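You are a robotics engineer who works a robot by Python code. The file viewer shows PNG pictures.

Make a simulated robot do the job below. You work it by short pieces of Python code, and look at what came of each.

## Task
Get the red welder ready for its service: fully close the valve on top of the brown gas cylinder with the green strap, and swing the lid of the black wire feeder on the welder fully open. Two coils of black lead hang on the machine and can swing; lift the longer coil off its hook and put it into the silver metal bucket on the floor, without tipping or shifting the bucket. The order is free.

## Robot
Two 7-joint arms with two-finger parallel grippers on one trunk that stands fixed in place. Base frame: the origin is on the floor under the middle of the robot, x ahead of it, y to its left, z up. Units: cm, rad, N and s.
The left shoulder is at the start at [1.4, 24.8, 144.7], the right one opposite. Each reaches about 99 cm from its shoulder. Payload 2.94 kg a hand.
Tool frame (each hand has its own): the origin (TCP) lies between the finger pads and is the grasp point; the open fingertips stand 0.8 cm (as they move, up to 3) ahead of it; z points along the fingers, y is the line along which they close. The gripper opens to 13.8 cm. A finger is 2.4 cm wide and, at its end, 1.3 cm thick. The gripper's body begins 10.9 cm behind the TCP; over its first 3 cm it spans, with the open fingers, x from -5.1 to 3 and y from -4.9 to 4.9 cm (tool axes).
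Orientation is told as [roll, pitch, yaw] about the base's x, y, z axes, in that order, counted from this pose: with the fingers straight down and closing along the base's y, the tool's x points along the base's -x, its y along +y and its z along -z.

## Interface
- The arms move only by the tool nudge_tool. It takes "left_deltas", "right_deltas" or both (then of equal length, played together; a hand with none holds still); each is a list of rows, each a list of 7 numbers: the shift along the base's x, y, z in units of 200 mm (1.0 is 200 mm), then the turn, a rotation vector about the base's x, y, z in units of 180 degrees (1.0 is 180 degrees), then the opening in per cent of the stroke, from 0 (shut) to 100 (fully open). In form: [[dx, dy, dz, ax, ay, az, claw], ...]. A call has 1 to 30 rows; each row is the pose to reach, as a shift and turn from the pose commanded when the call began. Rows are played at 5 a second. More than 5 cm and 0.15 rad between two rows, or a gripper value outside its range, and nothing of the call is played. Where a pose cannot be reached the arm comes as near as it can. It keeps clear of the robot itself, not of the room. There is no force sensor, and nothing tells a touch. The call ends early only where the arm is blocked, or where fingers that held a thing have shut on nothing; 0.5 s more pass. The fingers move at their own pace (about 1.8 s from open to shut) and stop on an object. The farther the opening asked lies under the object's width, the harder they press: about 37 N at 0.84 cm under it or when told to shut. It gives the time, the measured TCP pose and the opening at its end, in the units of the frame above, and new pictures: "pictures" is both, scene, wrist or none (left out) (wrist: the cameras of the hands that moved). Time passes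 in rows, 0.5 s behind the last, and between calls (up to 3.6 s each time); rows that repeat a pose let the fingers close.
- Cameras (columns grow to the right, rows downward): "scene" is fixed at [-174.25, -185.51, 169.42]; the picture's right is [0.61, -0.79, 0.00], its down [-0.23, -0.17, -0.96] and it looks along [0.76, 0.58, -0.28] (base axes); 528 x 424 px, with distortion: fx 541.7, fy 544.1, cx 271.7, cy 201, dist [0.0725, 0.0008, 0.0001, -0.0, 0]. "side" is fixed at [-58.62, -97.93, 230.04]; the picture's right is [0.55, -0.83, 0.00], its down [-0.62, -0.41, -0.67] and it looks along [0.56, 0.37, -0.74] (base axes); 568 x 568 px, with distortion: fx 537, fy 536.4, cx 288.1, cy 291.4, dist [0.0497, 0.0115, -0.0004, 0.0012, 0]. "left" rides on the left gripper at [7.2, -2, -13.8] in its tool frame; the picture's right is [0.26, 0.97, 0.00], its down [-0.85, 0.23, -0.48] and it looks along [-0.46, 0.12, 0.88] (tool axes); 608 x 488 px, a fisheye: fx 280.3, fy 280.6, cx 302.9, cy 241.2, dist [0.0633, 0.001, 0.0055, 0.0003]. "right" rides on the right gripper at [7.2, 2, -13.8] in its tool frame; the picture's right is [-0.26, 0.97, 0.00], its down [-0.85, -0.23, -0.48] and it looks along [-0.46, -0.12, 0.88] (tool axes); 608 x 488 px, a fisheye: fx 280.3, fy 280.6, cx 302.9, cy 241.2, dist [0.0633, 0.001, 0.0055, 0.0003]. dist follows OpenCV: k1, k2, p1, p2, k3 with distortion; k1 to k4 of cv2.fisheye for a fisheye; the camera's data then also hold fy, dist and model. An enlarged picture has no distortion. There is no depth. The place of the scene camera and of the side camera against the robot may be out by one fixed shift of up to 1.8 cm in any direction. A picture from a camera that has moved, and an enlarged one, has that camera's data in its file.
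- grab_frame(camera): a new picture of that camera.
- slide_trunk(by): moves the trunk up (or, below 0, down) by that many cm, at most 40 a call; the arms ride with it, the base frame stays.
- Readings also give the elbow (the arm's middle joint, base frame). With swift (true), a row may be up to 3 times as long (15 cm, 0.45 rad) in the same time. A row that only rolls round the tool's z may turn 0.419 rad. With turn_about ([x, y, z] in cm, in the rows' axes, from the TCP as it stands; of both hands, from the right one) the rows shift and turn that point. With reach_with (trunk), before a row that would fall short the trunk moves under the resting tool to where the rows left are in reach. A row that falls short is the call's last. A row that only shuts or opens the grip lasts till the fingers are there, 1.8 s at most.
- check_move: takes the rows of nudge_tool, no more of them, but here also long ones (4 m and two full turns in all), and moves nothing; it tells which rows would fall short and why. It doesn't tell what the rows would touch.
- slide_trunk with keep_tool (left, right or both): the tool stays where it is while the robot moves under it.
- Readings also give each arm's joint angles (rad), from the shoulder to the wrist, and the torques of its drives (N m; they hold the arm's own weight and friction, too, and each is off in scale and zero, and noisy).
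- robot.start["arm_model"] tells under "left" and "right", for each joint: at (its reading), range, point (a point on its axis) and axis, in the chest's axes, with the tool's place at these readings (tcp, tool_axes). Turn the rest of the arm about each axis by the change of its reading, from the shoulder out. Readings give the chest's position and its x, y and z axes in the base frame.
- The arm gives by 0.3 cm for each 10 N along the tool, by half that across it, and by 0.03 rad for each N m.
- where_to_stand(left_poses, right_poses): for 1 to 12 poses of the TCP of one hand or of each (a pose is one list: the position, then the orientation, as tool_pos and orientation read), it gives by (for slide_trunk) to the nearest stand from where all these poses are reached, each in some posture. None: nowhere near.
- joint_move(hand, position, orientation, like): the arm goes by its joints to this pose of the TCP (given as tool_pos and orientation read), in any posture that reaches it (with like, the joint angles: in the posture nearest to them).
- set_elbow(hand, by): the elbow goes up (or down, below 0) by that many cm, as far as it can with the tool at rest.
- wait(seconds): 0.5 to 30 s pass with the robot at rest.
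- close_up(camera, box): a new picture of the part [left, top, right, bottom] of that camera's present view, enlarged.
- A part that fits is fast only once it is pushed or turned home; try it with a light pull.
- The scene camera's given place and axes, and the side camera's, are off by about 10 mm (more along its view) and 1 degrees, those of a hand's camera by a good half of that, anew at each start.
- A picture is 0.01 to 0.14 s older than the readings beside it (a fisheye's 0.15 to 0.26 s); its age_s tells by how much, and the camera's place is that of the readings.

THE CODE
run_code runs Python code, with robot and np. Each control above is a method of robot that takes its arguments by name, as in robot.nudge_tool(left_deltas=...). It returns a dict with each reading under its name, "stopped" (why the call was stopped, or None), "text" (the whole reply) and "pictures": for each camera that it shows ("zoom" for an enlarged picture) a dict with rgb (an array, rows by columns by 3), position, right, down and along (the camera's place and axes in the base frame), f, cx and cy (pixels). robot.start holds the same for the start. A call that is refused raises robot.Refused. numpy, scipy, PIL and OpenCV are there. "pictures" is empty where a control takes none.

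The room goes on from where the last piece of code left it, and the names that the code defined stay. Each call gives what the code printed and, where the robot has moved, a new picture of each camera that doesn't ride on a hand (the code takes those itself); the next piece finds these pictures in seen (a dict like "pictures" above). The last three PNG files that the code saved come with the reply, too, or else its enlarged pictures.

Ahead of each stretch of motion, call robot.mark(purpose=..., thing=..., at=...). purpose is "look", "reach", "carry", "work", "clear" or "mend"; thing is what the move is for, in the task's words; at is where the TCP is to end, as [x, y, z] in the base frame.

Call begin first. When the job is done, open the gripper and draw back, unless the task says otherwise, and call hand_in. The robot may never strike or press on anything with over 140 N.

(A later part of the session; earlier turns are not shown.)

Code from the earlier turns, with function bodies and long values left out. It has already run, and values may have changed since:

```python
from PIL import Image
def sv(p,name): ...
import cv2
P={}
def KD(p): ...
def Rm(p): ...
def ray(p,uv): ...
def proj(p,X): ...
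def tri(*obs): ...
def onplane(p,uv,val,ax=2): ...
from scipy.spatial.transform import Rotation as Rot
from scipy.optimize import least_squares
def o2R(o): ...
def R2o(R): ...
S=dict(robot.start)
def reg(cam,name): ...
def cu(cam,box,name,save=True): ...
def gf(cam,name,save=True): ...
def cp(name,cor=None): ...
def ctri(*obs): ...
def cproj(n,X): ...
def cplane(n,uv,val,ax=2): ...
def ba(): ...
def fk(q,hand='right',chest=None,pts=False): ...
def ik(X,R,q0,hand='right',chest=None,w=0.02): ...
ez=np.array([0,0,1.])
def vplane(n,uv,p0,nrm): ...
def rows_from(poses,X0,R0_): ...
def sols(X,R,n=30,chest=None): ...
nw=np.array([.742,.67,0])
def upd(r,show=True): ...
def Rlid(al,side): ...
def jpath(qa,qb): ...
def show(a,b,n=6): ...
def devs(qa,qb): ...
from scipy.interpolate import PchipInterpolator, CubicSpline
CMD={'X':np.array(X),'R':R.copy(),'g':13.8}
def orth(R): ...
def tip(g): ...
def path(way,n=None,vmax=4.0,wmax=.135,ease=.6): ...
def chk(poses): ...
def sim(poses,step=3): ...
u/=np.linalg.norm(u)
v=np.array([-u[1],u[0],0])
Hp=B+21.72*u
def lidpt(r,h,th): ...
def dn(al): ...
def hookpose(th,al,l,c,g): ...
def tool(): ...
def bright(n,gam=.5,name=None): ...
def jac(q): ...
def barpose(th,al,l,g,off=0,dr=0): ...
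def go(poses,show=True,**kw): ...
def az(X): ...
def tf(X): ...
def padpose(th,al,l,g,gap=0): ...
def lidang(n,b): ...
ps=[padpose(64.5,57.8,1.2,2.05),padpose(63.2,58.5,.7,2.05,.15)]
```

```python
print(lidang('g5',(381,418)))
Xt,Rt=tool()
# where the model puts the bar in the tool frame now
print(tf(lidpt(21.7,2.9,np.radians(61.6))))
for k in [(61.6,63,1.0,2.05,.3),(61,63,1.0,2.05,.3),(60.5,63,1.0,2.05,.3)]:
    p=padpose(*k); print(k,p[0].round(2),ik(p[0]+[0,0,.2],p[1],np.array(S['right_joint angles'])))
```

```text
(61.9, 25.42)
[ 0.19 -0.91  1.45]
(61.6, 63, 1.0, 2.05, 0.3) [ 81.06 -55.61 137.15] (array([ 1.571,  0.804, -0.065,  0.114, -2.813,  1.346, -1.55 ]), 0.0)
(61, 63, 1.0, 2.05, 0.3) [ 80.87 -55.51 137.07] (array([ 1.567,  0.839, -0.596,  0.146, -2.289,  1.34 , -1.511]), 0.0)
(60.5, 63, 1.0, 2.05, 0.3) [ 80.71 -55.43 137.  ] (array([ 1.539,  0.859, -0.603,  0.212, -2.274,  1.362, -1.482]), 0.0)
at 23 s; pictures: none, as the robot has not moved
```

```python
ps=[padpose(62,60.5,.85,2.05,.2),padpose(60.8,62.5,.8,2.05,.3)]
r=go(ps)
cu('right',[200,120,380,340],'h4');bright('h4');cu('side',[405,135,465,195],'h5');bright('h5');cu('right',[255,200,335,280],'h7');bright('h7')
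```

```text
t 23.9 stop None | pos [80.71, -55.43, 137.19] ori [0.483, 0.0, -2.037] w 1.94 
 q [1.518, 0.871, -0.607, 0.253, -2.262, 1.36, -1.464] tau [30.19, 8.43, 4.3, 5.36, 0.91, -0.17, -0.13] elb [36.85, -42.13, 152.88] chest [0.11, -0.05, 144.65]
 err [-0.    0.   -0.02] [-0.001 -0.003  0.   ]
at 24 s; pictures: scene, side, h4.png, h5.png, h7.png
```

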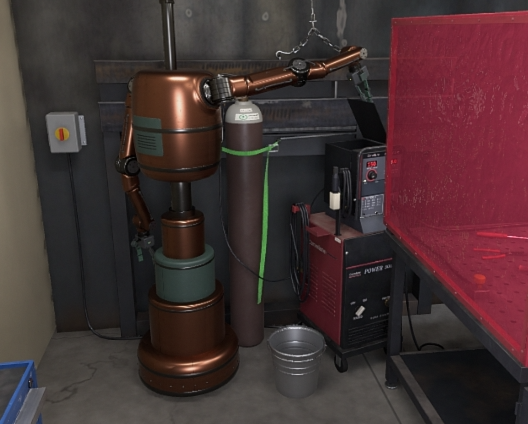

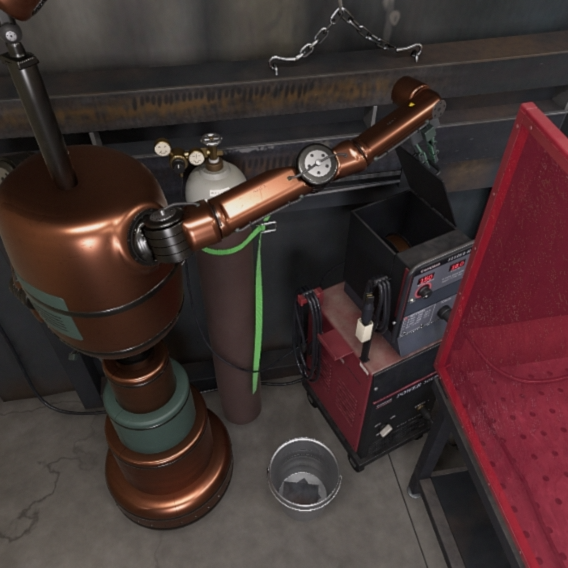

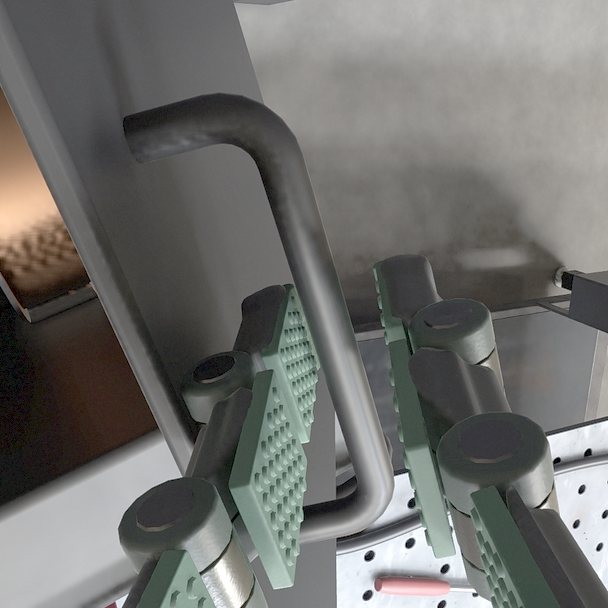

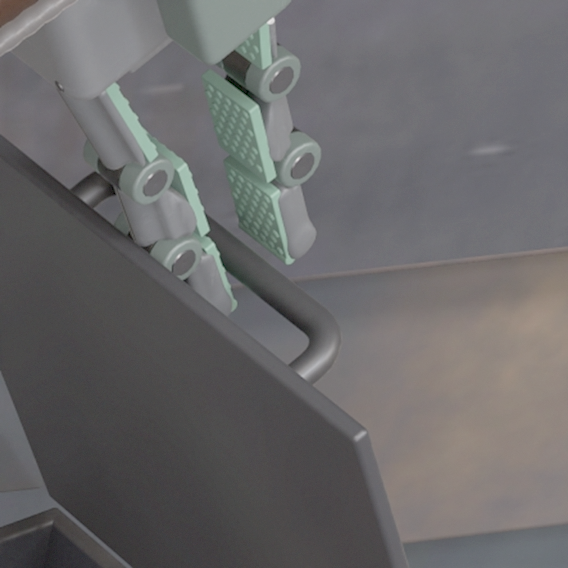

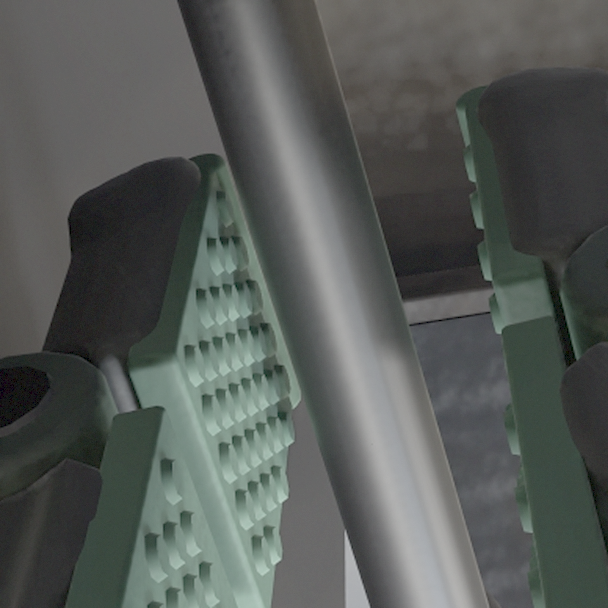

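```python
print(lidang('h5',(360,434)))
def pushpose(th,al,r,gap,g=2.05):
    th,al=np.radians([th,al]);d,n=dn(al)
    C=lidpt(r,-.5-.4-gap,th)
    return (C-2.5*d-(g/2+.9)*n,Rlid(al,1),g)
way=[padpose(60.8,62.5,-.5,2.05,.2),padpose(60.8,62,-2.5,2.05,.0),padpose(60.8,60,-4.8,2.05,0),padpose(60.8,55,-5.6,2.05,1.8),
     pushpose(60.8,46,27,-.6),pushpose(60.8,38,25,1.2),pushpose(60.8,31,22.7,1.2),pushpose(60.8,26,21.8,.4)]
ps=path(way,vmax=2.6,wmax=.125)
ps+=[pushpose(t,a,21.7,0) for t,a in[(62.5,25),(66,24),(70.5,23),(75,22),(79.5,22),(84,22),(87.5,22),(90,22)]]
th=np.radians(60.8);tt=-u*np.cos(th)+ez*np.sin(th);mm=u*np.sin(th)+ez*np.cos(th)
for X,R,g in ps[:-7]:
    print([ (round(float((X+R@p-Hp)@tt),1),round(float((X+R@p-Hp)@mm),1)) for p in ([0,-2.3,2.7],[0,2.2,2.7],[0,3.1,-1])])
sim(ps);chk(ps+[pushpose(t,22,21.7,0) for t in(94,98,102,106)])
```

```text
(60.1, 25.49)
[(21.9, 0.9), (21.8, 5.4), (25.5, 6.4)]
[(23.7, 1.1), (23.6, 5.6), (27.2, 6.6)]
[(26.1, 1.3), (26.2, 5.8), (29.9, 6.6)]
[(26.9, -0.5), (27.2, 4.0), (31.0, 4.6)]
[(26.7, -2.6), (27.5, 1.8), (31.3, 2.1)]
[(25.6, -4.4), (26.8, -0.1), (30.6, -0.2)]
[(23.7, -5.7), (25.3, -1.5), (29.1, -2.0)]
[(21.3, -5.9), (23.3, -1.9), (27.0, -2.9)]
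[(19.8, -5.3), (22.2, -1.5), (25.8, -2.7)]
[(19.2, -4.7), (21.8, -1.0), (25.3, -2.3)]
[(19.1, -3.6), (21.7, 0.1), (25.2, -1.4)]
0 [ 80.4 -55.3 138.1] 2.0 [ 1.52  0.88 -0.61  0.28 -2.26  1.39 -1.45] 0.0 elb [ 37. -42. 153.] wr [ 70. -50. 161.]
3 [ 76.8 -53.5 141.8] 2.0 [ 1.34  1.08 -0.6   0.84 -2.19  1.5  -1.19] 0.0 elb [ 32. -49. 150.] wr [ 64. -47. 163.]
6 [ 73.2 -51.7 136.5] 2.0 [ 0.99  1.27 -0.56  1.45 -2.3   1.29 -0.79] 0.0 elb [ 24. -56. 145.] wr [ 56. -43. 153.]
9 [ 75.3 -52.7 132.8] 2.0 [ 0.86  1.25 -0.57  1.55 -2.59  1.09 -0.58] 0.0 elb [ 23. -57. 141.] wr [ 55. -42. 144.]
12 [ 78.6 -54.4 134.4] 2.0 [ 0.91  1.21 -0.58  1.42 -2.63  1.01 -0.62] 0.0 elb [ 25. -56. 141.] wr [ 57. -44. 144.]
15 [ 83.  -56.6 135.7] 2.0 [ 1.    1.13 -0.6   1.19 -2.62  0.9  -0.74] 0.0 elb [ 28. -53. 142.] wr [ 62. -46. 145.]
17 [ 85.  -57.6 135.9] 2.0 [ 1.04  1.08 -0.6   1.07 -2.6   0.85 -0.81] 0.0 elb [ 29. -52. 142.] wr [ 64. -47. 146.]
check 22 every row is in reach
at 24 s; pictures: scene, side
```

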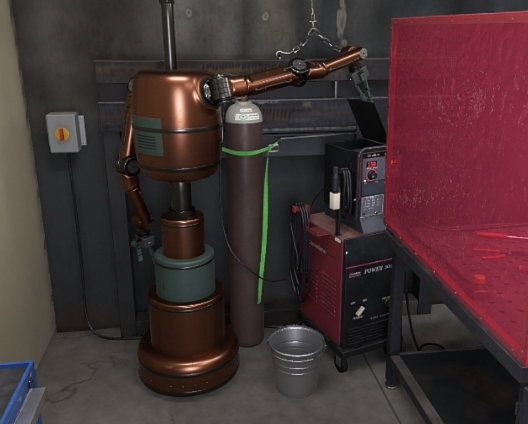

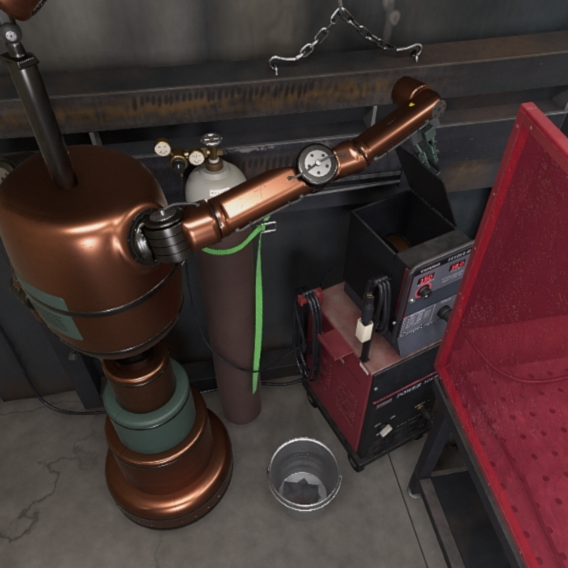

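```python
way=[padpose(60.8,62.5,-.5,2.05,.2),padpose(60.8,62,-2.5,2.05,.0),padpose(60.8,60,-5.2,2.05,0),padpose(60.8,55,-6.2,2.05,1.8),
     pushpose(60.8,46,27.8,-.4),pushpose(60.8,38,25.7,1.7),pushpose(60.8,31,23,1.6),pushpose(60.8,26,21.8,.5)]
ps=path(way,vmax=2.6,wmax=.125)
ps+=[pushpose(t,a,21.7,0) for t,a in[(62.5,25),(66,24),(70.5,23),(75,22),(79.5,22),(84,22),(87.5,22),(90,22)]]
robot.mark(purpose='work',thing='lid of the black wire feeder',at=[float(a) for a in ps[-1][0]])
r=go(ps)
gf('right','i0');bright('i0');cu('side',[380,110,500,250],'i1');bright('i1')
```

```text
t 28.0 stop None | pos [84.86, -57.38, 135.99] ori [1.183, -0.003, -2.039] w 2.04 
 q [1.045, 1.082, -0.604, 1.068, -2.599, 0.852, -0.813] tau [26.94, 13.41, 10.42, 2.37, -0.54, -1.35, 0.01] elb [29.34, -51.99, 142.13] chest [0.08, 0.01, 144.6]
 err [-0.15  0.22  0.09] [-0.001  0.005 -0.002]
at 28 s; pictures: scene, side, i0.png, i1.png
```

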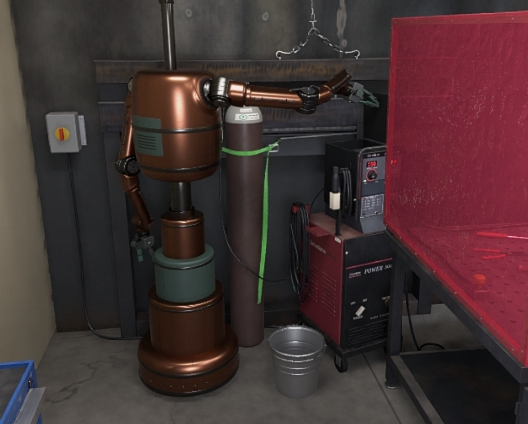

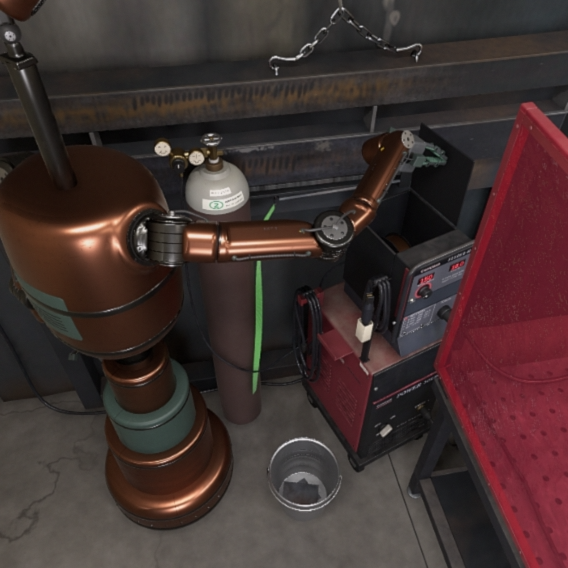

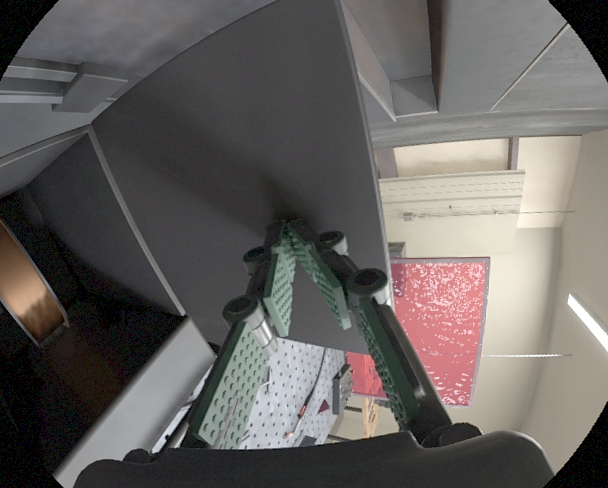

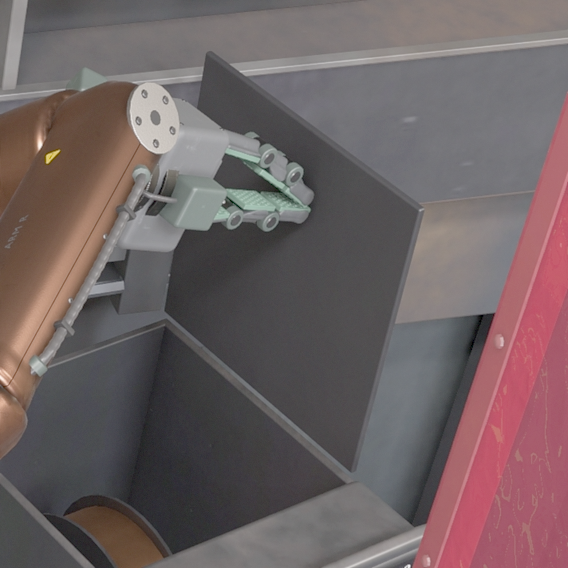

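```python
print(lidang('i1',(421,208)))
robot.mark(purpose='work',thing='lid of the black wire feeder',at=[float(a) for a in pushpose(103,18,21.7,0)[0]])
t=90
while t<107:
    t+=3.5
    al=max(16,22-(t-90)*.5)
    r=go([pushpose(t-1.75,al+.5,21.7,0),pushpose(t,al,21.7,0)],show=False)
    e=np.array(r['right_tool_pos'])-CMD['X']; print(t,'err u',(e@u).round(2),e.round(2),r['right_joint torques'],r['right_joint angles'][3])
    if r['stopped'] or e@u<-.5: break
gf('right','i2');bright('i2');cu('side',[380,110,500,250],'i3');bright('i3')
```

```text
(84.9, 25.27)
93.5 err u -0.07 [-0.04  0.07 -0.02] [27.34, 13.88, 9.84, 2.68, -0.54, -1.28, -0.08] 1.009
97.0 err u -0.24 [-0.2   0.15 -0.06] [28.42, 14.32, 9.65, 2.89, -0.5, -1.2, -0.04] 0.948
100.5 err u -0.99 [-0.88  0.45  0.17] [30.85, 16.61, 10.99, 1.0, -1.71, -2.98, 0.01] 0.909
at 31 s; pictures: scene, side, i2.png, i3.png
```

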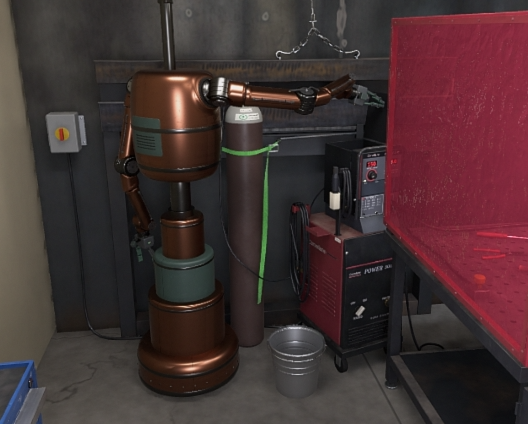

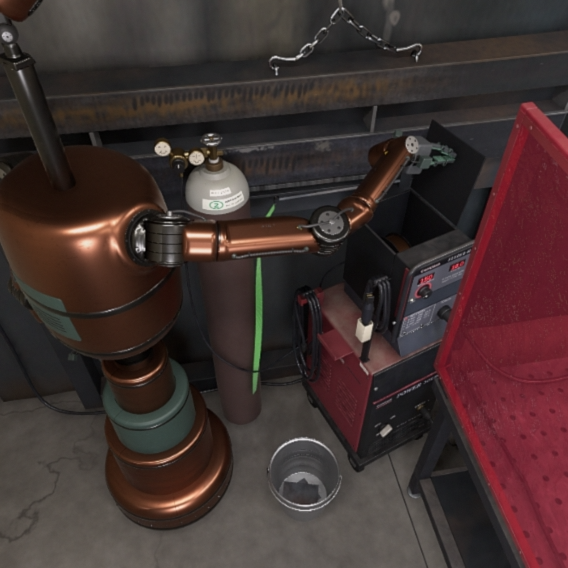

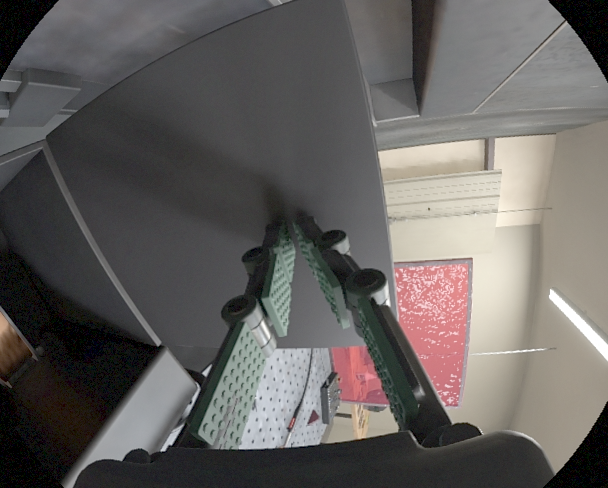

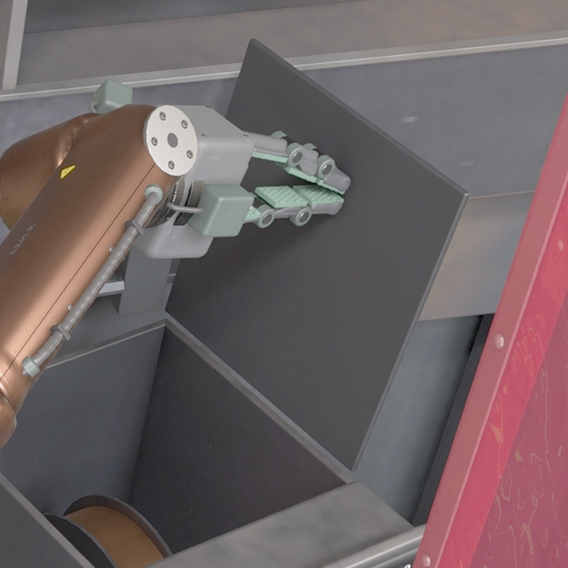

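```python
print(lidang('i3',(467,195)))
X,e=ctri(('i3',(253,40)),('i2',(344,-2))); print(X,az(X))
X=vplane('i3',(253,40),Hp+12.9*v,v); print(X,az(X),X@nw)
J=jac(S['right_joint angles']);dt=np.array(S['right_joint torques'])-[28.42, 14.32, 9.65, 2.89, -0.5, -1.2, -0.04]
F=np.linalg.lstsq(J[:3].T,dt,rcond=None)[0];print(F@u,F@v,F[2],(J[:3].T@F-dt).round(2))
print(S['right_joint angles'],S['right_tool_pos'])
for b in [(355,159),(391,185),(456,179),(484,147)]:
    X=cplane('z11',b,146.05); d=X[:2]-[41.27,-5.78]; print(X,np.linalg.norm(d).round(2),np.degrees(np.arctan2(d[1],d[0])).round(1))
for nm,b in [('wheel top',(201,200)),('wheel bottom',(250,204)),('hex top',(274,200)),('edge',(237,112)),('edge',(207,289))]:
    print(nm,vplane('a1',b,[41.27,-5.78,146],np.array(cp('a1')['position']-[41.27,-5.78,146])*[1,1,0]))
print('gauge1 top',vplane('a1',(266,318),[36.3,-4,144],np.array(cp('a1')['position']-[36.3,-4,144])*[1,1,0]))
print('gauge2 top',vplane('a1',(98,400),[30.2,2.2,148],np.array(cp('a1')['position']-[30.2,2.2,148])*[1,1,0]))
```

```text
(95.1, 24.89)
[ 96.16 -49.4  140.02] (2.33, 25.32, 12.34)
[ 96.98 -49.18 139.51] (2.97, 24.81, 12.9) 39.008559999999996
18.834055543161984 0.40985363111881323 1.3665023662954963 [ 0.18 -0.13  0.04 -0.16 -0.    0.43 -0.05]
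[1.075, 1.011, -0.611, 0.909, -2.688, 0.695, -0.806] [87.76, -58.97, 135.6]
[ 39.4   -3.72 146.05] 2.78 132.2
[ 38.69  -6.36 146.05] 2.64 -167.3
[ 40.66  -8.41 146.05] 2.7 -103.1
[ 43.37  -7.83 146.05] 2.93 -44.3
wheel top [ 41.22  -5.8  146.62]
wheel bottom [ 41.15  -5.82 145.51]
hex top [ 41.31  -5.77 144.97]
edge [ 44.06  -4.81 146.12]
edge [ 38.46  -6.75 146.18]
gauge1 top [ 36.19  -4.05 144.68]
gauge2 top [ 30.21   2.21 148.63]
at 31 s; pictures: none, as the robot has not moved
```

```python
W=np.array([41.27,-5.78,146.07])
def Rz(a): return Rot.from_euler('z',np.radians(a)).as_matrix()
def Rv(yaw): return o2R([0,0,np.radians(yaw)])
way=[([81,-55.5,137.8],Rz(3)@Rlid(np.radians(22),1),2.6),([62,-38,147],Rz(42)@Rlid(np.radians(56),1),5.5),([46,-15,155],Rz(103)@Rlid(np.radians(83),1),7.8),([W[0],W[1],153.5],Rv(14),7.8)]
ps=path(way,vmax=4.2,wmax=.13)
sim(ps);chk(ps)
```

```text
0 [ 87.3 -58.8 135.8] 2.1 [ 1.06  1.03 -0.61  0.94 -2.67  0.71 -0.82] 0.0 elb [ 30. -50. 141.] wr [ 65. -48. 144.]
3 [ 78.8 -54.  138.7] 2.8 [ 0.97  1.25 -0.58  1.34 -2.4   0.94 -0.87] 0.0 elb [ 24. -56. 144.] wr [ 57. -46. 150.]
6 [ 70.8 -47.3 142.4] 4.0 [ 0.98  1.4  -0.53  1.49 -1.95  1.14 -1.19] 0.0 elb [ 21. -58. 148.] wr [ 51. -45. 158.]
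9 [ 63.9 -40.2 146. ] 5.2 [ 1.1   1.4  -0.51  1.51 -1.67  1.44 -1.4 ] 0.0 elb [ 21. -57. 150.] wr [ 48. -43. 166.]
12 [ 58.1 -33.2 149.2] 6.1 [ 1.25  1.34 -0.53  1.53 -1.53  1.69 -1.56] 0.0 elb [ 24. -55. 152.] wr [ 47. -38. 172.]
15 [ 53.  -26.2 152.3] 7.0 [ 1.43  1.21 -0.58  1.53 -1.44  1.9  -1.68] 0.0 elb [ 28. -52. 154.] wr [ 46. -32. 176.]
18 [ 48.5 -19.2 154.5] 7.7 [ 1.63  1.1  -0.75  1.5  -1.3   2.01 -1.8 ] 0.0 elb [ 31. -47. 158.] wr [ 45. -24. 180.]
21 [ 44.6 -12.5 154.9] 7.8 [ 1.8   0.99 -0.94  1.5  -1.16  2.01 -1.95] 0.0 elb [ 33. -42. 162.] wr [ 44. -15. 180.]
24 [ 41.7  -6.6 153.8] 7.8 [ 1.87  0.85 -0.98  1.53 -1.14  2.01 -2.1 ] 0.0 elb [ 35. -37. 163.] wr [ 42.  -7. 179.]
25 [ 41.3  -5.8 153.5] 7.8 [ 1.87  0.83 -0.99  1.53 -1.14  2.01 -2.12] 0.0 elb [ 36. -36. 163.] wr [ 41.  -6. 179.]
check 26 every row is in reach
at 31 s; pictures: scene, side
```

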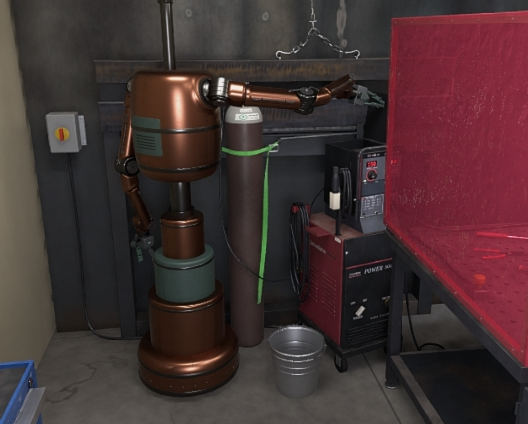

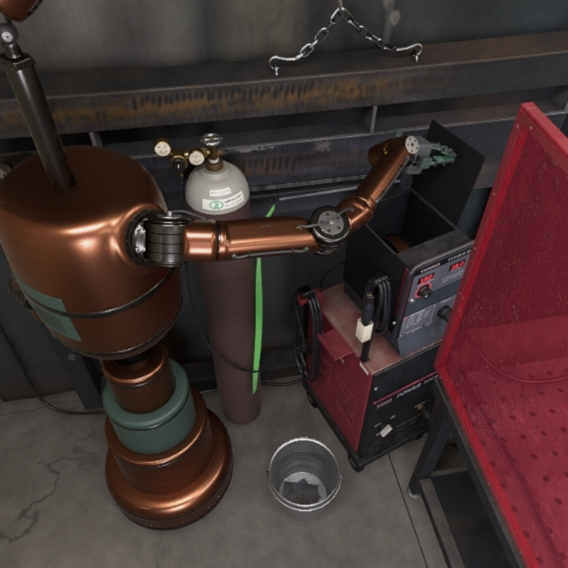

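```python
way=[([81,-55.5,137.8],Rz(3)@Rlid(np.radians(22),1),2.6),([62,-38,146.5],Rz(42)@Rlid(np.radians(56),1),5.5),([46,-15,153.5],Rz(103)@Rlid(np.radians(83),1),7.8),([W[0],W[1],152.3],Rv(14),7.8)]
ps=path(way,vmax=4.2,wmax=.13)
robot.mark(purpose='reach',thing='valve on top of the brown gas cylinder',at=[41.27,-5.78,148.1])
r=go(ps)
gf('right','j0');cu('right',[220,150,400,330],'j1');cu('scene',[215,45,285,115],'j2')
ang=np.radians(np.arange(6)*60+14);BP=W+2.85*np.c_[np.cos(ang),np.sin(ang),0*ang]
print(cproj('j1',[W+[0,0,.55]]).round(0),cproj('j1',BP).round(0))
Xt,Rt=tool();g=S['right_grip_width'];print(cproj('j2',[Xt+Rt@[0,b*g/2,tip(g)] for b in(1,-1)]).round(0))
```

```text
t 36.3 stop None | pos [41.44, -5.79, 152.28] ori [0.0, 0.001, 0.243] w 7.72 
 q [2.04, 0.925, -1.288, 1.585, -1.002, 1.813, -2.199] tau [22.02, 3.98, 9.49, -4.44, 1.09, 0.12, -0.05] elb [32.39, -37.91, 167.65] chest [0.08, 0.01, 144.66]
 err [ 0.17 -0.01 -0.02] [-0.     0.001 -0.001]
[[285. 219.]] [[315. 314.]
 [402. 239.]
 [377. 124.]
 [251.  91.]
 [164. 179.]
 [201. 287.]]
[[181. 185.]
 [266. 188.]]
at 36 s; pictures: scene, side, j0.png, j1.png, j2.png
```

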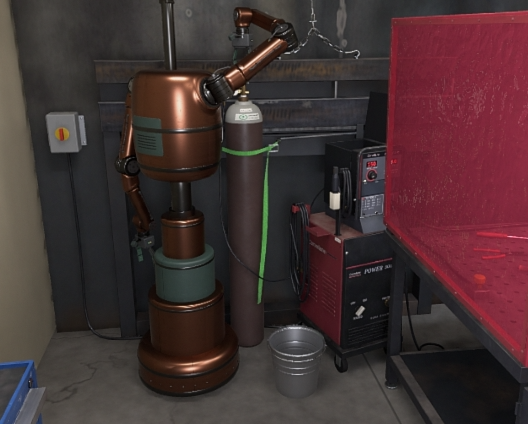

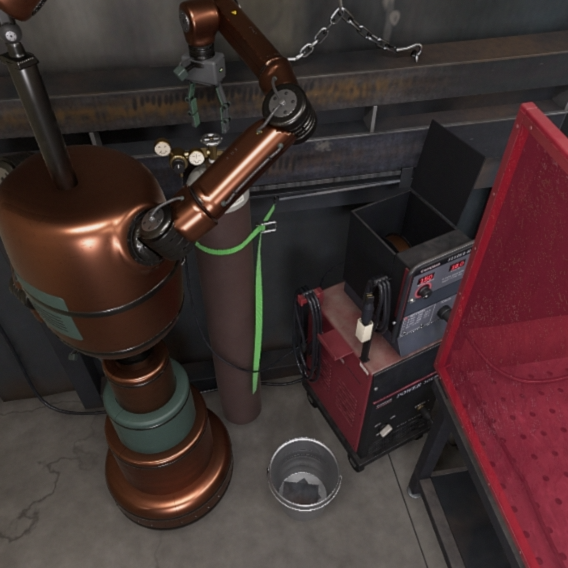

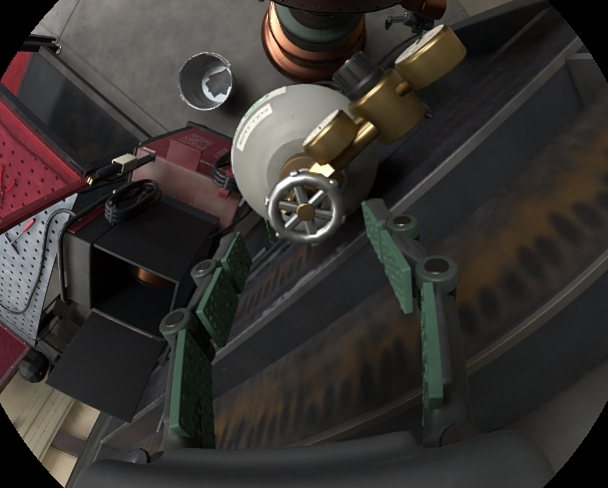

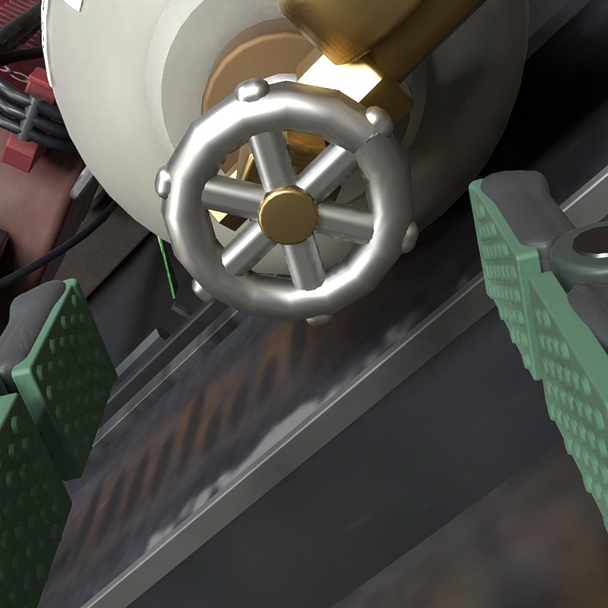

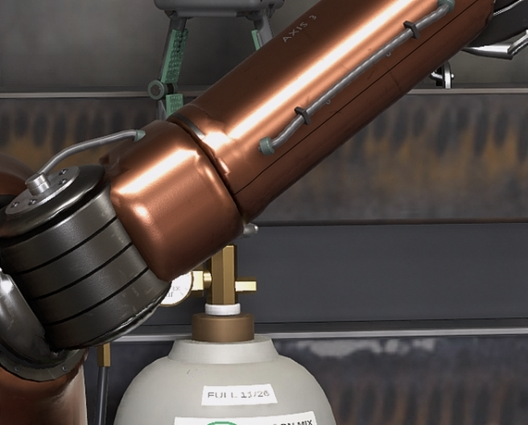

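```python
print(cplane('j1',(288,216),146.62))
G=np.array([41.2,-5.73,148.1])
robot.mark(purpose='reach',thing='valve on top of the brown gas cylinder',at=[float(a) for a in G])
ps=[(G+[0,0,h],Rv(14),g) for h,g in[(3.2,7.8),(1.7,7.8),(.5,7.4),(0,7.0)]]+[(G,Rv(14),4.4)]
r=go(ps)
cu('right',[220,150,400,330],'k0');cu('side',[175,100,245,170],'k1')
```

```text
[ 41.2   -5.71 146.62]
t 38.5 stop None | pos [41.15, -5.78, 148.03] ori [0.0, 0.001, 0.243] w 5.83 
 q [1.977, 0.932, -1.292, 1.672, -1.042, 1.747, -2.161] tau [21.54, 4.37, 9.74, -4.63, 0.75, 0.04, 0.03] elb [33.18, -39.16, 165.99] chest [0.05, 0.03, 144.66]
 err [-0.05 -0.05 -0.07] [-0.     0.001 -0.001]
at 39 s; pictures: scene, side, k0.png, k1.png
```

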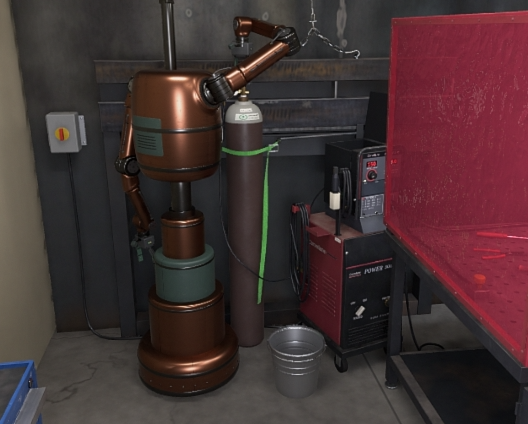

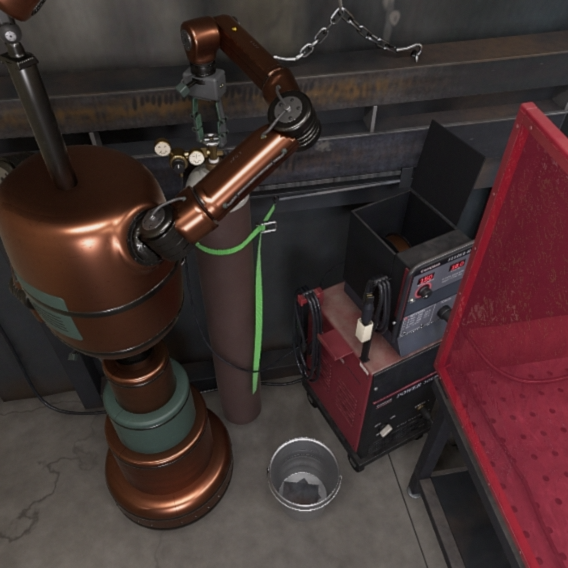

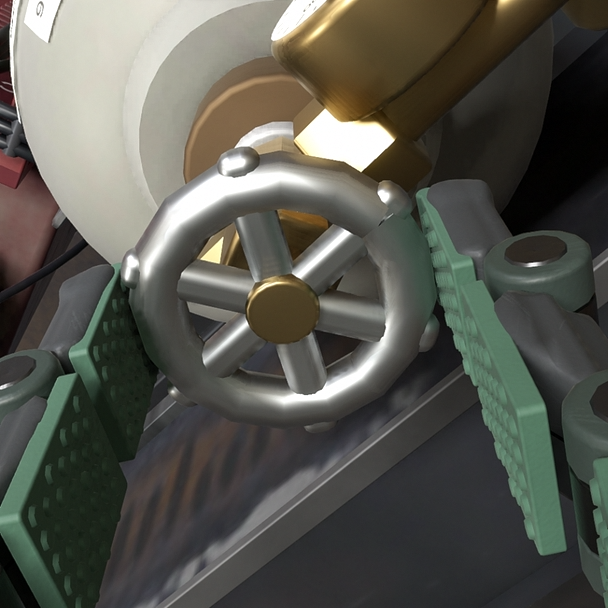

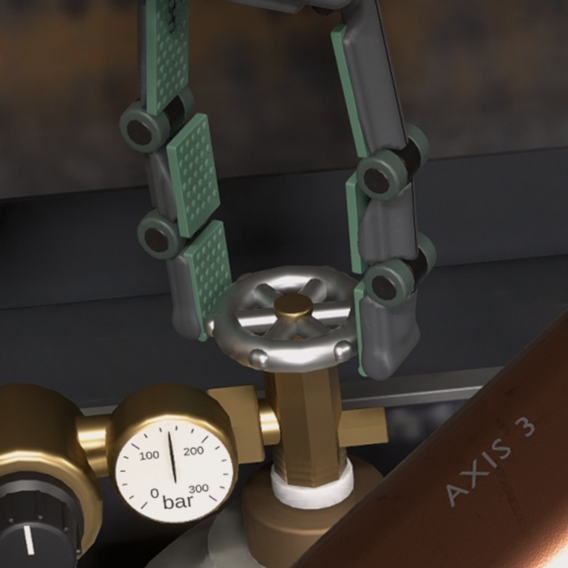

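```python
robot.mark(purpose='work',thing='valve on top of the brown gas cylinder',at=[float(a) for a in G])
YAW=14.
def turn(by,g=4.4,step=16):
    global YAW
    n=max(1,int(np.ceil(abs(by)/step)))
    r=go([(G,Rv(YAW+by*(i+1)/n),g) for i in range(n)],show=False); YAW+=by
    lag=Rot.from_matrix(o2R(r['right_orientation'])@Rv(YAW).T).as_rotvec()
    print('yaw',YAW,'lag',lag.round(3),'pos',(np.array(r['right_tool_pos'])-G).round(2),'w',r['right_grip_width'],'q7',r['right_joint angles'][6],'tau',r['right_joint torques'][4:],r['stopped'])
    return r
ims=[P['k0']['rgb']]
for i,by in enumerate([-60,-70,-70,-70]):
    r=turn(by); cu('right',[220,150,400,330],'k%d'%(i+2),save=False); ims.append(P['k%d'%(i+2)]['rgb'])
    if r['stopped'] or abs(r['right_joint torques'][6])>1.0 or abs(r['right_grip_width']-5.83)>.2: break
def mont(ims,name,s=400,nc=3):
    ims=[cv2.resize(np.asarray(a).astype(np.uint8),(s,s),interpolation=cv2.INTER_AREA) for a in ims]
    nc=min(nc,len(ims))
    while len(ims)%nc: ims.append(ims[0]*0)
    Image.fromarray(np.vstack([np.hstack(ims[i:i+nc]) for i in range(0,len(ims),nc)])).save(name)
mont(ims,'m.png')
```

```text
yaw -46.0 lag [0.001 0.001 0.005] pos [-0.05 -0.09 -0.07] w 5.83 q7 -1.182 tau [1.23, 0.2, 0.07] None
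yaw -116.0 lag [0.004 0.    0.003] pos [-0.1  -0.1  -0.08] w 5.83 q7 -0.052 tau [0.48, -0.91, 0.19] None
yaw -186.0 lag [ 0.005 -0.     0.023] pos [ 0.02 -0.01 -0.2 ] w 5.97 q7 1.038 tau [1.69, -0.31, 0.68] None
yaw -256.0 lag [-0.001  0.005  0.044] pos [-0.09  0.02  0.03] w 5.71 q7 2.152 tau [1.36, -0.78, 1.52] None
at 45 s; pictures: scene, side, m.png
```

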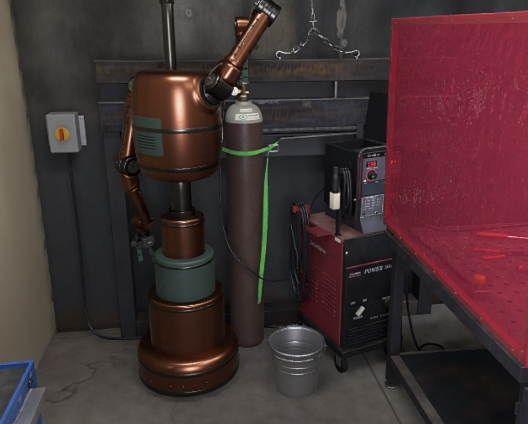

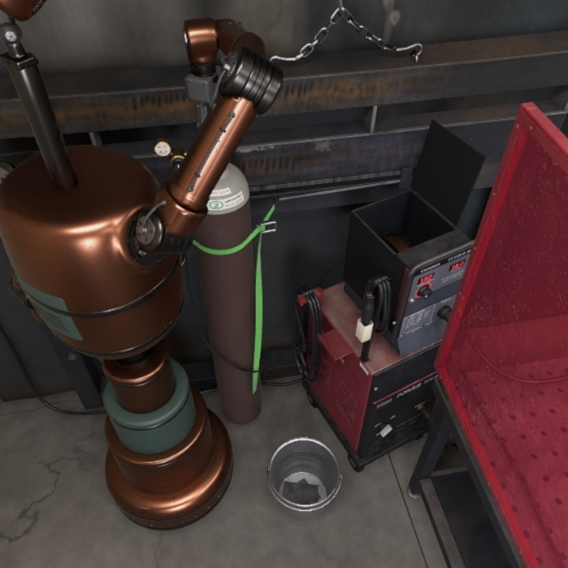

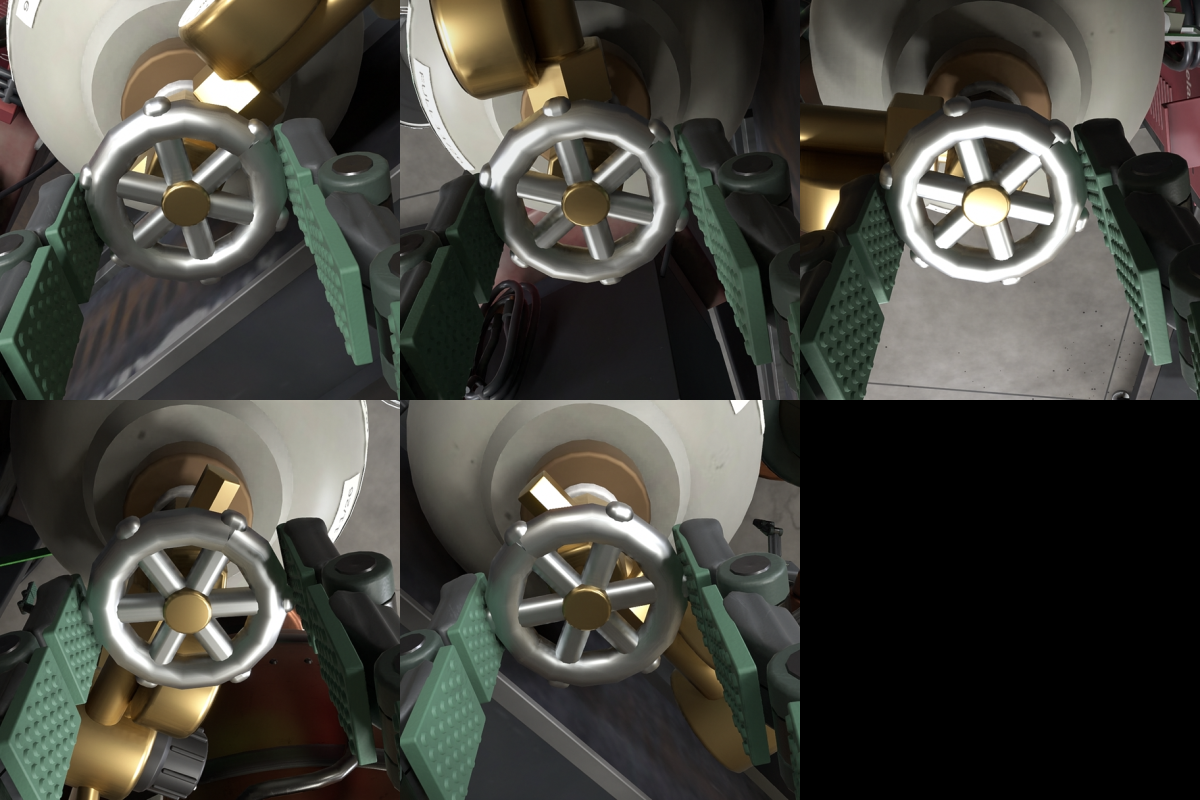

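```python
s=608/400
for n,c,b in [('k0',(186,204),(258,130)),('k2',(186,203),(259,128)),('k3',(186,205),(259,130)),('k4',(187,211),(235,120)),('k5',(186,207),(116,133))]:
    C=cplane(n,np.array(c)*s,146.62);X=cplane(n,np.array(b)*s,146.15);d=X-C; print(n,C,np.hypot(d[0],d[1]).round(2),np.degrees(np.arctan2(d[1],d[0])).round(1))
sv(P['k4'],'k4.png');sv(P['k5'],'k5.png');cu('scene',[222,62,272,112],'k6');print(S['right_joint angles'],S['right_joint torques'],S['right_elbow'])
```

```text
k0 [ 41.01  -5.81 146.62] 2.84 135.1
k2 [ 41.06  -5.68 146.62] 2.87 75.5
k3 [ 41.16  -5.76 146.62] 2.89 5.6
k4 [ 41.12  -5.72 146.62] 2.84 -46.4
k5 [ 41.05  -5.75 146.62] 2.8 -45.3
[2.545, 0.925, -2.115, 1.726, -0.628, 1.36, 2.152] [18.86, 4.63, 7.53, -9.64, 1.36, -0.78, 1.52] [22.85, -34.93, 178.33]
at 45 s; pictures: k4.png, k5.png, k6.png
```

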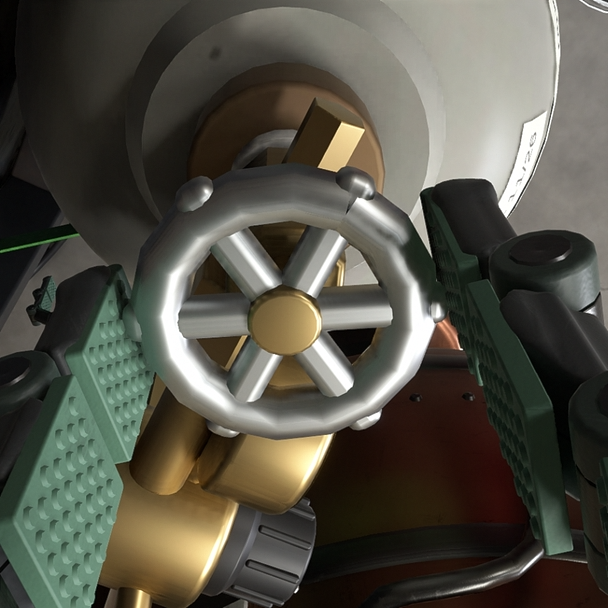

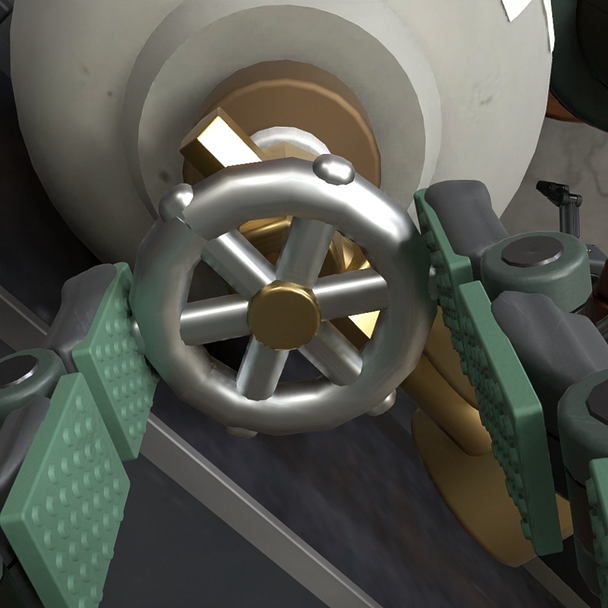

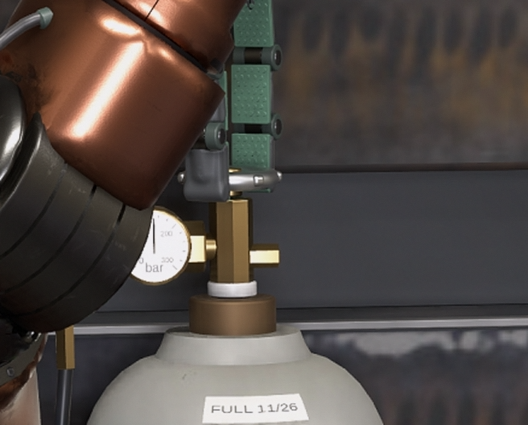

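```python
cu('scene',[278,195,328,245],'m1');bright('m1',.65);cu('scene',[270,245,340,315],'m2');bright('m2',.65);cu('side',[285,278,340,333],'m3');bright('m3',.65)
```

```text
at 45 s; pictures: m1.png, m2.png, m3.png
```

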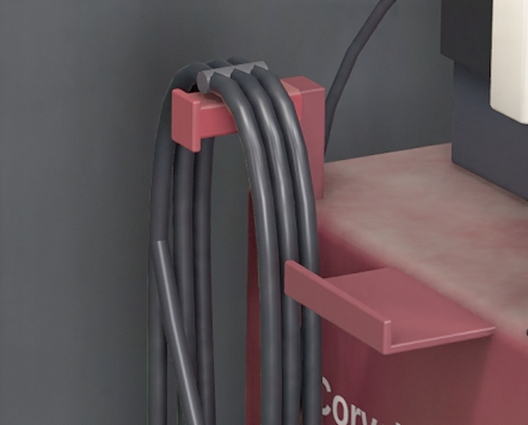

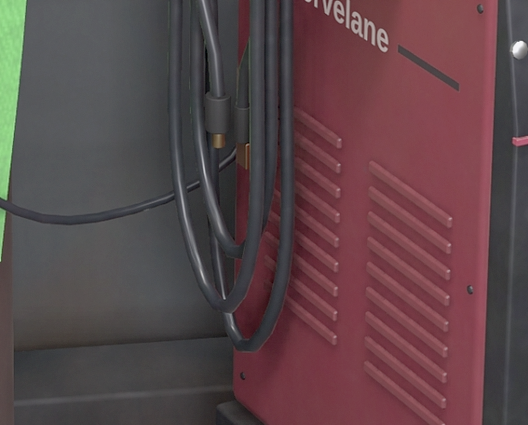

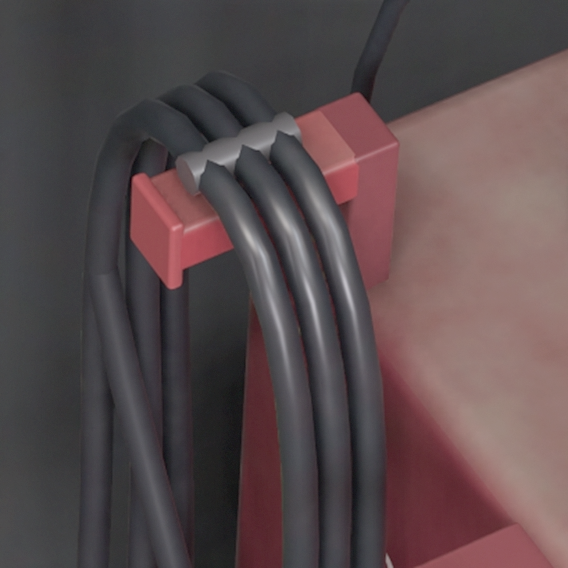

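```python
O=np.array([57.49,-30.11,0])
def uvz(X): X=np.array(X); return np.array([(X-O)@u,(X-O)@v,X[2]]).round(2)
for nm,obs in {'lip top front':[('m1',(196,103)),('m3',(176,226)),('w4',(316,304))],'lip top back':[('m1',(176,90)),('m3',(138,176)),('w4',(382,316))],
 'lip bottom front':[('m1',(196,151)),('m3',(175,287))],
 'tie outer end':[('m1',(203,81)),('m3',(187,175))],'tie inner top':[('m1',(262,63)),('m3',(286,114)),('w4',(324,457))],
 'bar/block front top':[('m1',(302,93)),('m3',(358,160)),('w4',(277,484))],'block far front top':[('m1',(325,90)),('m3',(398,141)),('w4',(268,519))],
 'block far back top':[('m1',(303,77)),('m3',(358,94)),('w4',(328,528))],'block far front bottom':[('m1',(323,197)),('m3',(388,277))],
 'tray lip top back':[('m1',(288,262)),('z6',(275,302))],'tray lip top front':[('m1',(388,323)),('z6',(357,409))],'tray wall front':[('m1',(495,328)),('z6',(439,386))],'tray wall back':[('m1',(390,268)),('z6',(354,279))],
 'plug tip':[('m2',(219,147)),('z6',(207,390))]}.items():
    X,e=ctri(*obs); print(nm,uvz(X),e)
for nm,n,b,uu in [('inner bottom','m2',(249,351),1.4),('outer bottom','m2',(226,312),-1.4),('outer back','m2',(176,100),-1.4),('outer front','m2',(258,150),-1.4),('inner front','m2',(287,150),1.4),
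   ('o1','m3',(240,215),-1.4),('o2','m3',(266,265),-1.4),('o3','m3',(287,340),-1.4),('o4','m3',(301,450),-1.4),('b1','m3',(152,114),-1.4),('b2','m3',(120,145),-1.4),('b3','m3',(103,260),-1.4)]:
    print(nm,uvz(vplane(n,b,O+uu*u,u)))
# bucket rim
def rimfit():
    obs=[('z7',p) for p in [(280,74),(80,260),(480,275),(285,460),(140,130),(420,135)]]+[('w5',p) for p in [(300,125),(481,310),(325,505),(146,310)]]+[('z8',p) for p in [(245,50),(113,122),(383,130),(250,199)]]
    def f(x): return [np.linalg.norm(cplane2(n,b,x[2])[:2]-x[:2])-x[3] for n,b in obs]
    s=least_squares(f,[21,-53,26,13]); return s.x.round(2),s.fun.round(2)
def cplane2(n,b,z):
    o,d=ray(cp(n),b); return o+d*(z-o[2])/d[2]
print(rimfit())
print([cplane('w5',b,.6) for b in[(236,315),(451,325),(340,197),(350,441)]],cplane('z7',(270,271),.6))
print('plates',ctri(('z7',(164,321)),('w5',(442,298))),ctri(('z7',(361,341)),('w5',(335,416))))
print('strap end',ctri(('z5',(96,373)),('side0',(255,391)),('w0',(347,112))))
print('hose',ctri(('scene0',(272,281)),('side0',(268,366))))
```

```text
lip top front [-3.77 -1.88 81.98] [0.16, 0.31, 0.23]
lip top back [-3.75  0.93 81.99] [0.17, 0.27, 0.32]
lip bottom front [-3.39 -1.44 78.48] [0.04, 0.04]
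tie outer end [-2.21 -0.1  82.55] [0.02, 0.02]
tie inner top [2.100e+00 4.000e-02 8.317e+01] [0.07, 0.15, 0.11]
bar/block front top [ 4.27 -1.42 81.2 ] [0.04, 0.05, 0.07]
block far front top [ 5.98 -1.38 81.16] [0.04, 0.02, 0.06]
block far back top [ 5.88  1.31 81.26] [0.02, 0.05, 0.05]
block far front bottom [ 5.79 -1.64 74.07] [0.02, 0.02]
tray lip top back [ -3.39 -13.14  74.79] [0.03, 0.03]
tray lip top front [ -3.2  -24.5   74.55] [0.02, 0.02]
tray wall front [  3.96 -24.98  73.19] [0.02, 0.02]
tray wall back [  3.83 -13.24  73.27] [0.05, 0.05]
plug tip [-0.07  0.97 44.13] [0.0, 0.0]
inner bottom [ 1.4  -2.55 24.64]
outer bottom [-1.4  -3.07 29.52]
outer back [-1.41  6.86 46.8 ]
outer front [-1.4  -8.47 47.88]
inner front [ 1.4  -8.78 47.44]
o1 [-1.4  -2.47 82.3 ]
o2 [-1.4  -4.31 81.45]
o3 [-1.4  -5.93 79.02]
o4 [-1.4  -7.27 74.29]
b1 [-1.4   3.66 81.76]
b2 [-1.4   5.83 78.02]
b3 [-1.4   6.85 70.57]
(array([ 22.14, -52.96,  25.32,  13.83]), array([-0.06,  0.03, -0.05,  0.08, -0.23, -0.23, -0.24,  0.06, -0.11,
       -0.24,  0.53, -0.04,  0.13,  0.39]))
[array([ 18.83, -62.6 ,   0.6 ]), array([ 24.9 , -43.08,   0.6 ]), array([ 12.3 , -50.08,   0.6 ]), array([ 31.95, -55.46,   0.6 ])] [ 30.47 -47.51   0.6 ]
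plates (array([ 22.48, -43.16,   1.2 ]), [0.11, 0.11]) (array([ 29.52, -56.23,   0.89]), [0.09, 0.09])
strap end (array([ 39.37, -15.82,  26.28]), [0.08, 0.5, 0.54])
hose (array([ 47.52, -18.41,  37.79]), [0.42, 0.42])
at 45 s; pictures: none, as the robot has not moved
```

```python
X,e=ctri(('m2',(249,344)),('z6',(247,523))); print('bottom',uvz(X),e)
def curve(n,pts,k=20):
    pts=np.array(pts,float); t=np.arange(len(pts)); return [(n,tuple(p)) for p in CubicSpline(t,pts)(np.linspace(0,t[-1],k*len(pts)))]
cs=curve('side0',[(207,340),(218,355),(235,366),(252,370),(275,360),(295,348)],8)
for b in [(0,189),(40,243),(80,278),(130,297),(170,294),(205,279)]:
    best=min([ctri(('z5',b),c) for c in cs],key=lambda t:t[1][0]); print('hose',uvz(best[0]),best[1])
cu('right',[0,0,608,488],'n0',save=False)
def Rc(): return np.array([-v,np.cross(-ez,-v),-ez]).T
print(R2o(Rc()),np.degrees(R2o(Rc())[2]))
GC=O-3.4*v+ez*82.55
way=[(G+[0,0,2],Rv(-254),8),(G+[.5,-1.5,4.5],Rv(-254),8),([47,-19,150],Rv(-262),8),([52,-30,128],Rv(-280),7.5),(GC+[-.5,0,22],Rc(),7.2),(GC+[0,0,8],Rc(),7.2)]
ps=path(way,vmax=4.2);sim(ps);chk(ps)
```

```text
bottom [ 2.31 -2.21 25.04] [0.63, 0.63]
hose [-36.54  11.35  59.92] [0.08, 0.08]
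hose [-31.33   6.66  51.08] [0.16, 0.16]
hose [-25.34   4.76  44.33] [0.1, 0.1]
hose [-14.98   7.07  37.69] [0.12, 0.12]
hose [-6.34  9.09 35.56] [0.23, 0.23]
hose [ 0.77  9.24 36.87] [0.15, 0.15]
[0.         0.         1.10429566] 63.27148056599918
0 [ 41.2  -5.7 148.2] 5.3 [ 2.56  0.92 -2.12  1.72 -0.62  1.36  2.19] 0.0 elb [ 23. -35. 179.] wr [ 41.  -6. 174.]
3 [ 41.5  -6.6 152. ] 8.0 [ 2.58  0.94 -2.11  1.65 -0.6   1.46  2.12] 0.0 elb [ 22. -35. 179.] wr [ 41.  -7. 178.]
6 [ 46.1 -17.  150.8] 8.0 [ 2.54  1.1  -2.21  1.61 -0.71  1.5   2.04] 0.0 elb [ 21. -41. 177.] wr [ 46. -17. 176.]
9 [ 49.1 -24.  144.5] 7.9 [ 2.45  1.19 -2.31  1.64 -0.81  1.4   2.06] 0.0 elb [ 21. -45. 174.] wr [ 49. -24. 170.]
12 [ 51.2 -28.8 132.8] 7.6 [ 2.29  1.22 -2.4   1.69 -0.9   1.17  2.14] 0.0 elb [ 24. -47. 170.] wr [ 51. -29. 158.]
15 [ 53.2 -31.3 121.6] 7.4 [ 2.08  1.16 -2.44  1.66 -0.94  0.95  2.24] 0.0 elb [ 28. -47. 166.] wr [ 53. -31. 147.]
18 [ 55.  -32.9 110.2] 7.2 [ 1.85  1.05 -2.46  1.54 -0.92  0.76  2.32] 0.0 elb [ 33. -45. 160.] wr [ 55. -33. 136.]
21 [ 55.8 -33.1  98.8] 7.2 [ 1.61  0.91 -2.44  1.37 -0.89  0.62  2.34] 0.0 elb [ 36. -44. 151.] wr [ 56. -33. 124.]
24 [ 56.  -33.1  90.6] 7.2 [ 1.43  0.81 -2.4   1.2  -0.85  0.56  2.29] 0.0 elb [ 37. -42. 144.] wr [ 56. -33. 116.]
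check 25 every row is in reach
at 45 s; pictures: scene, side, 130_zoom.png
```

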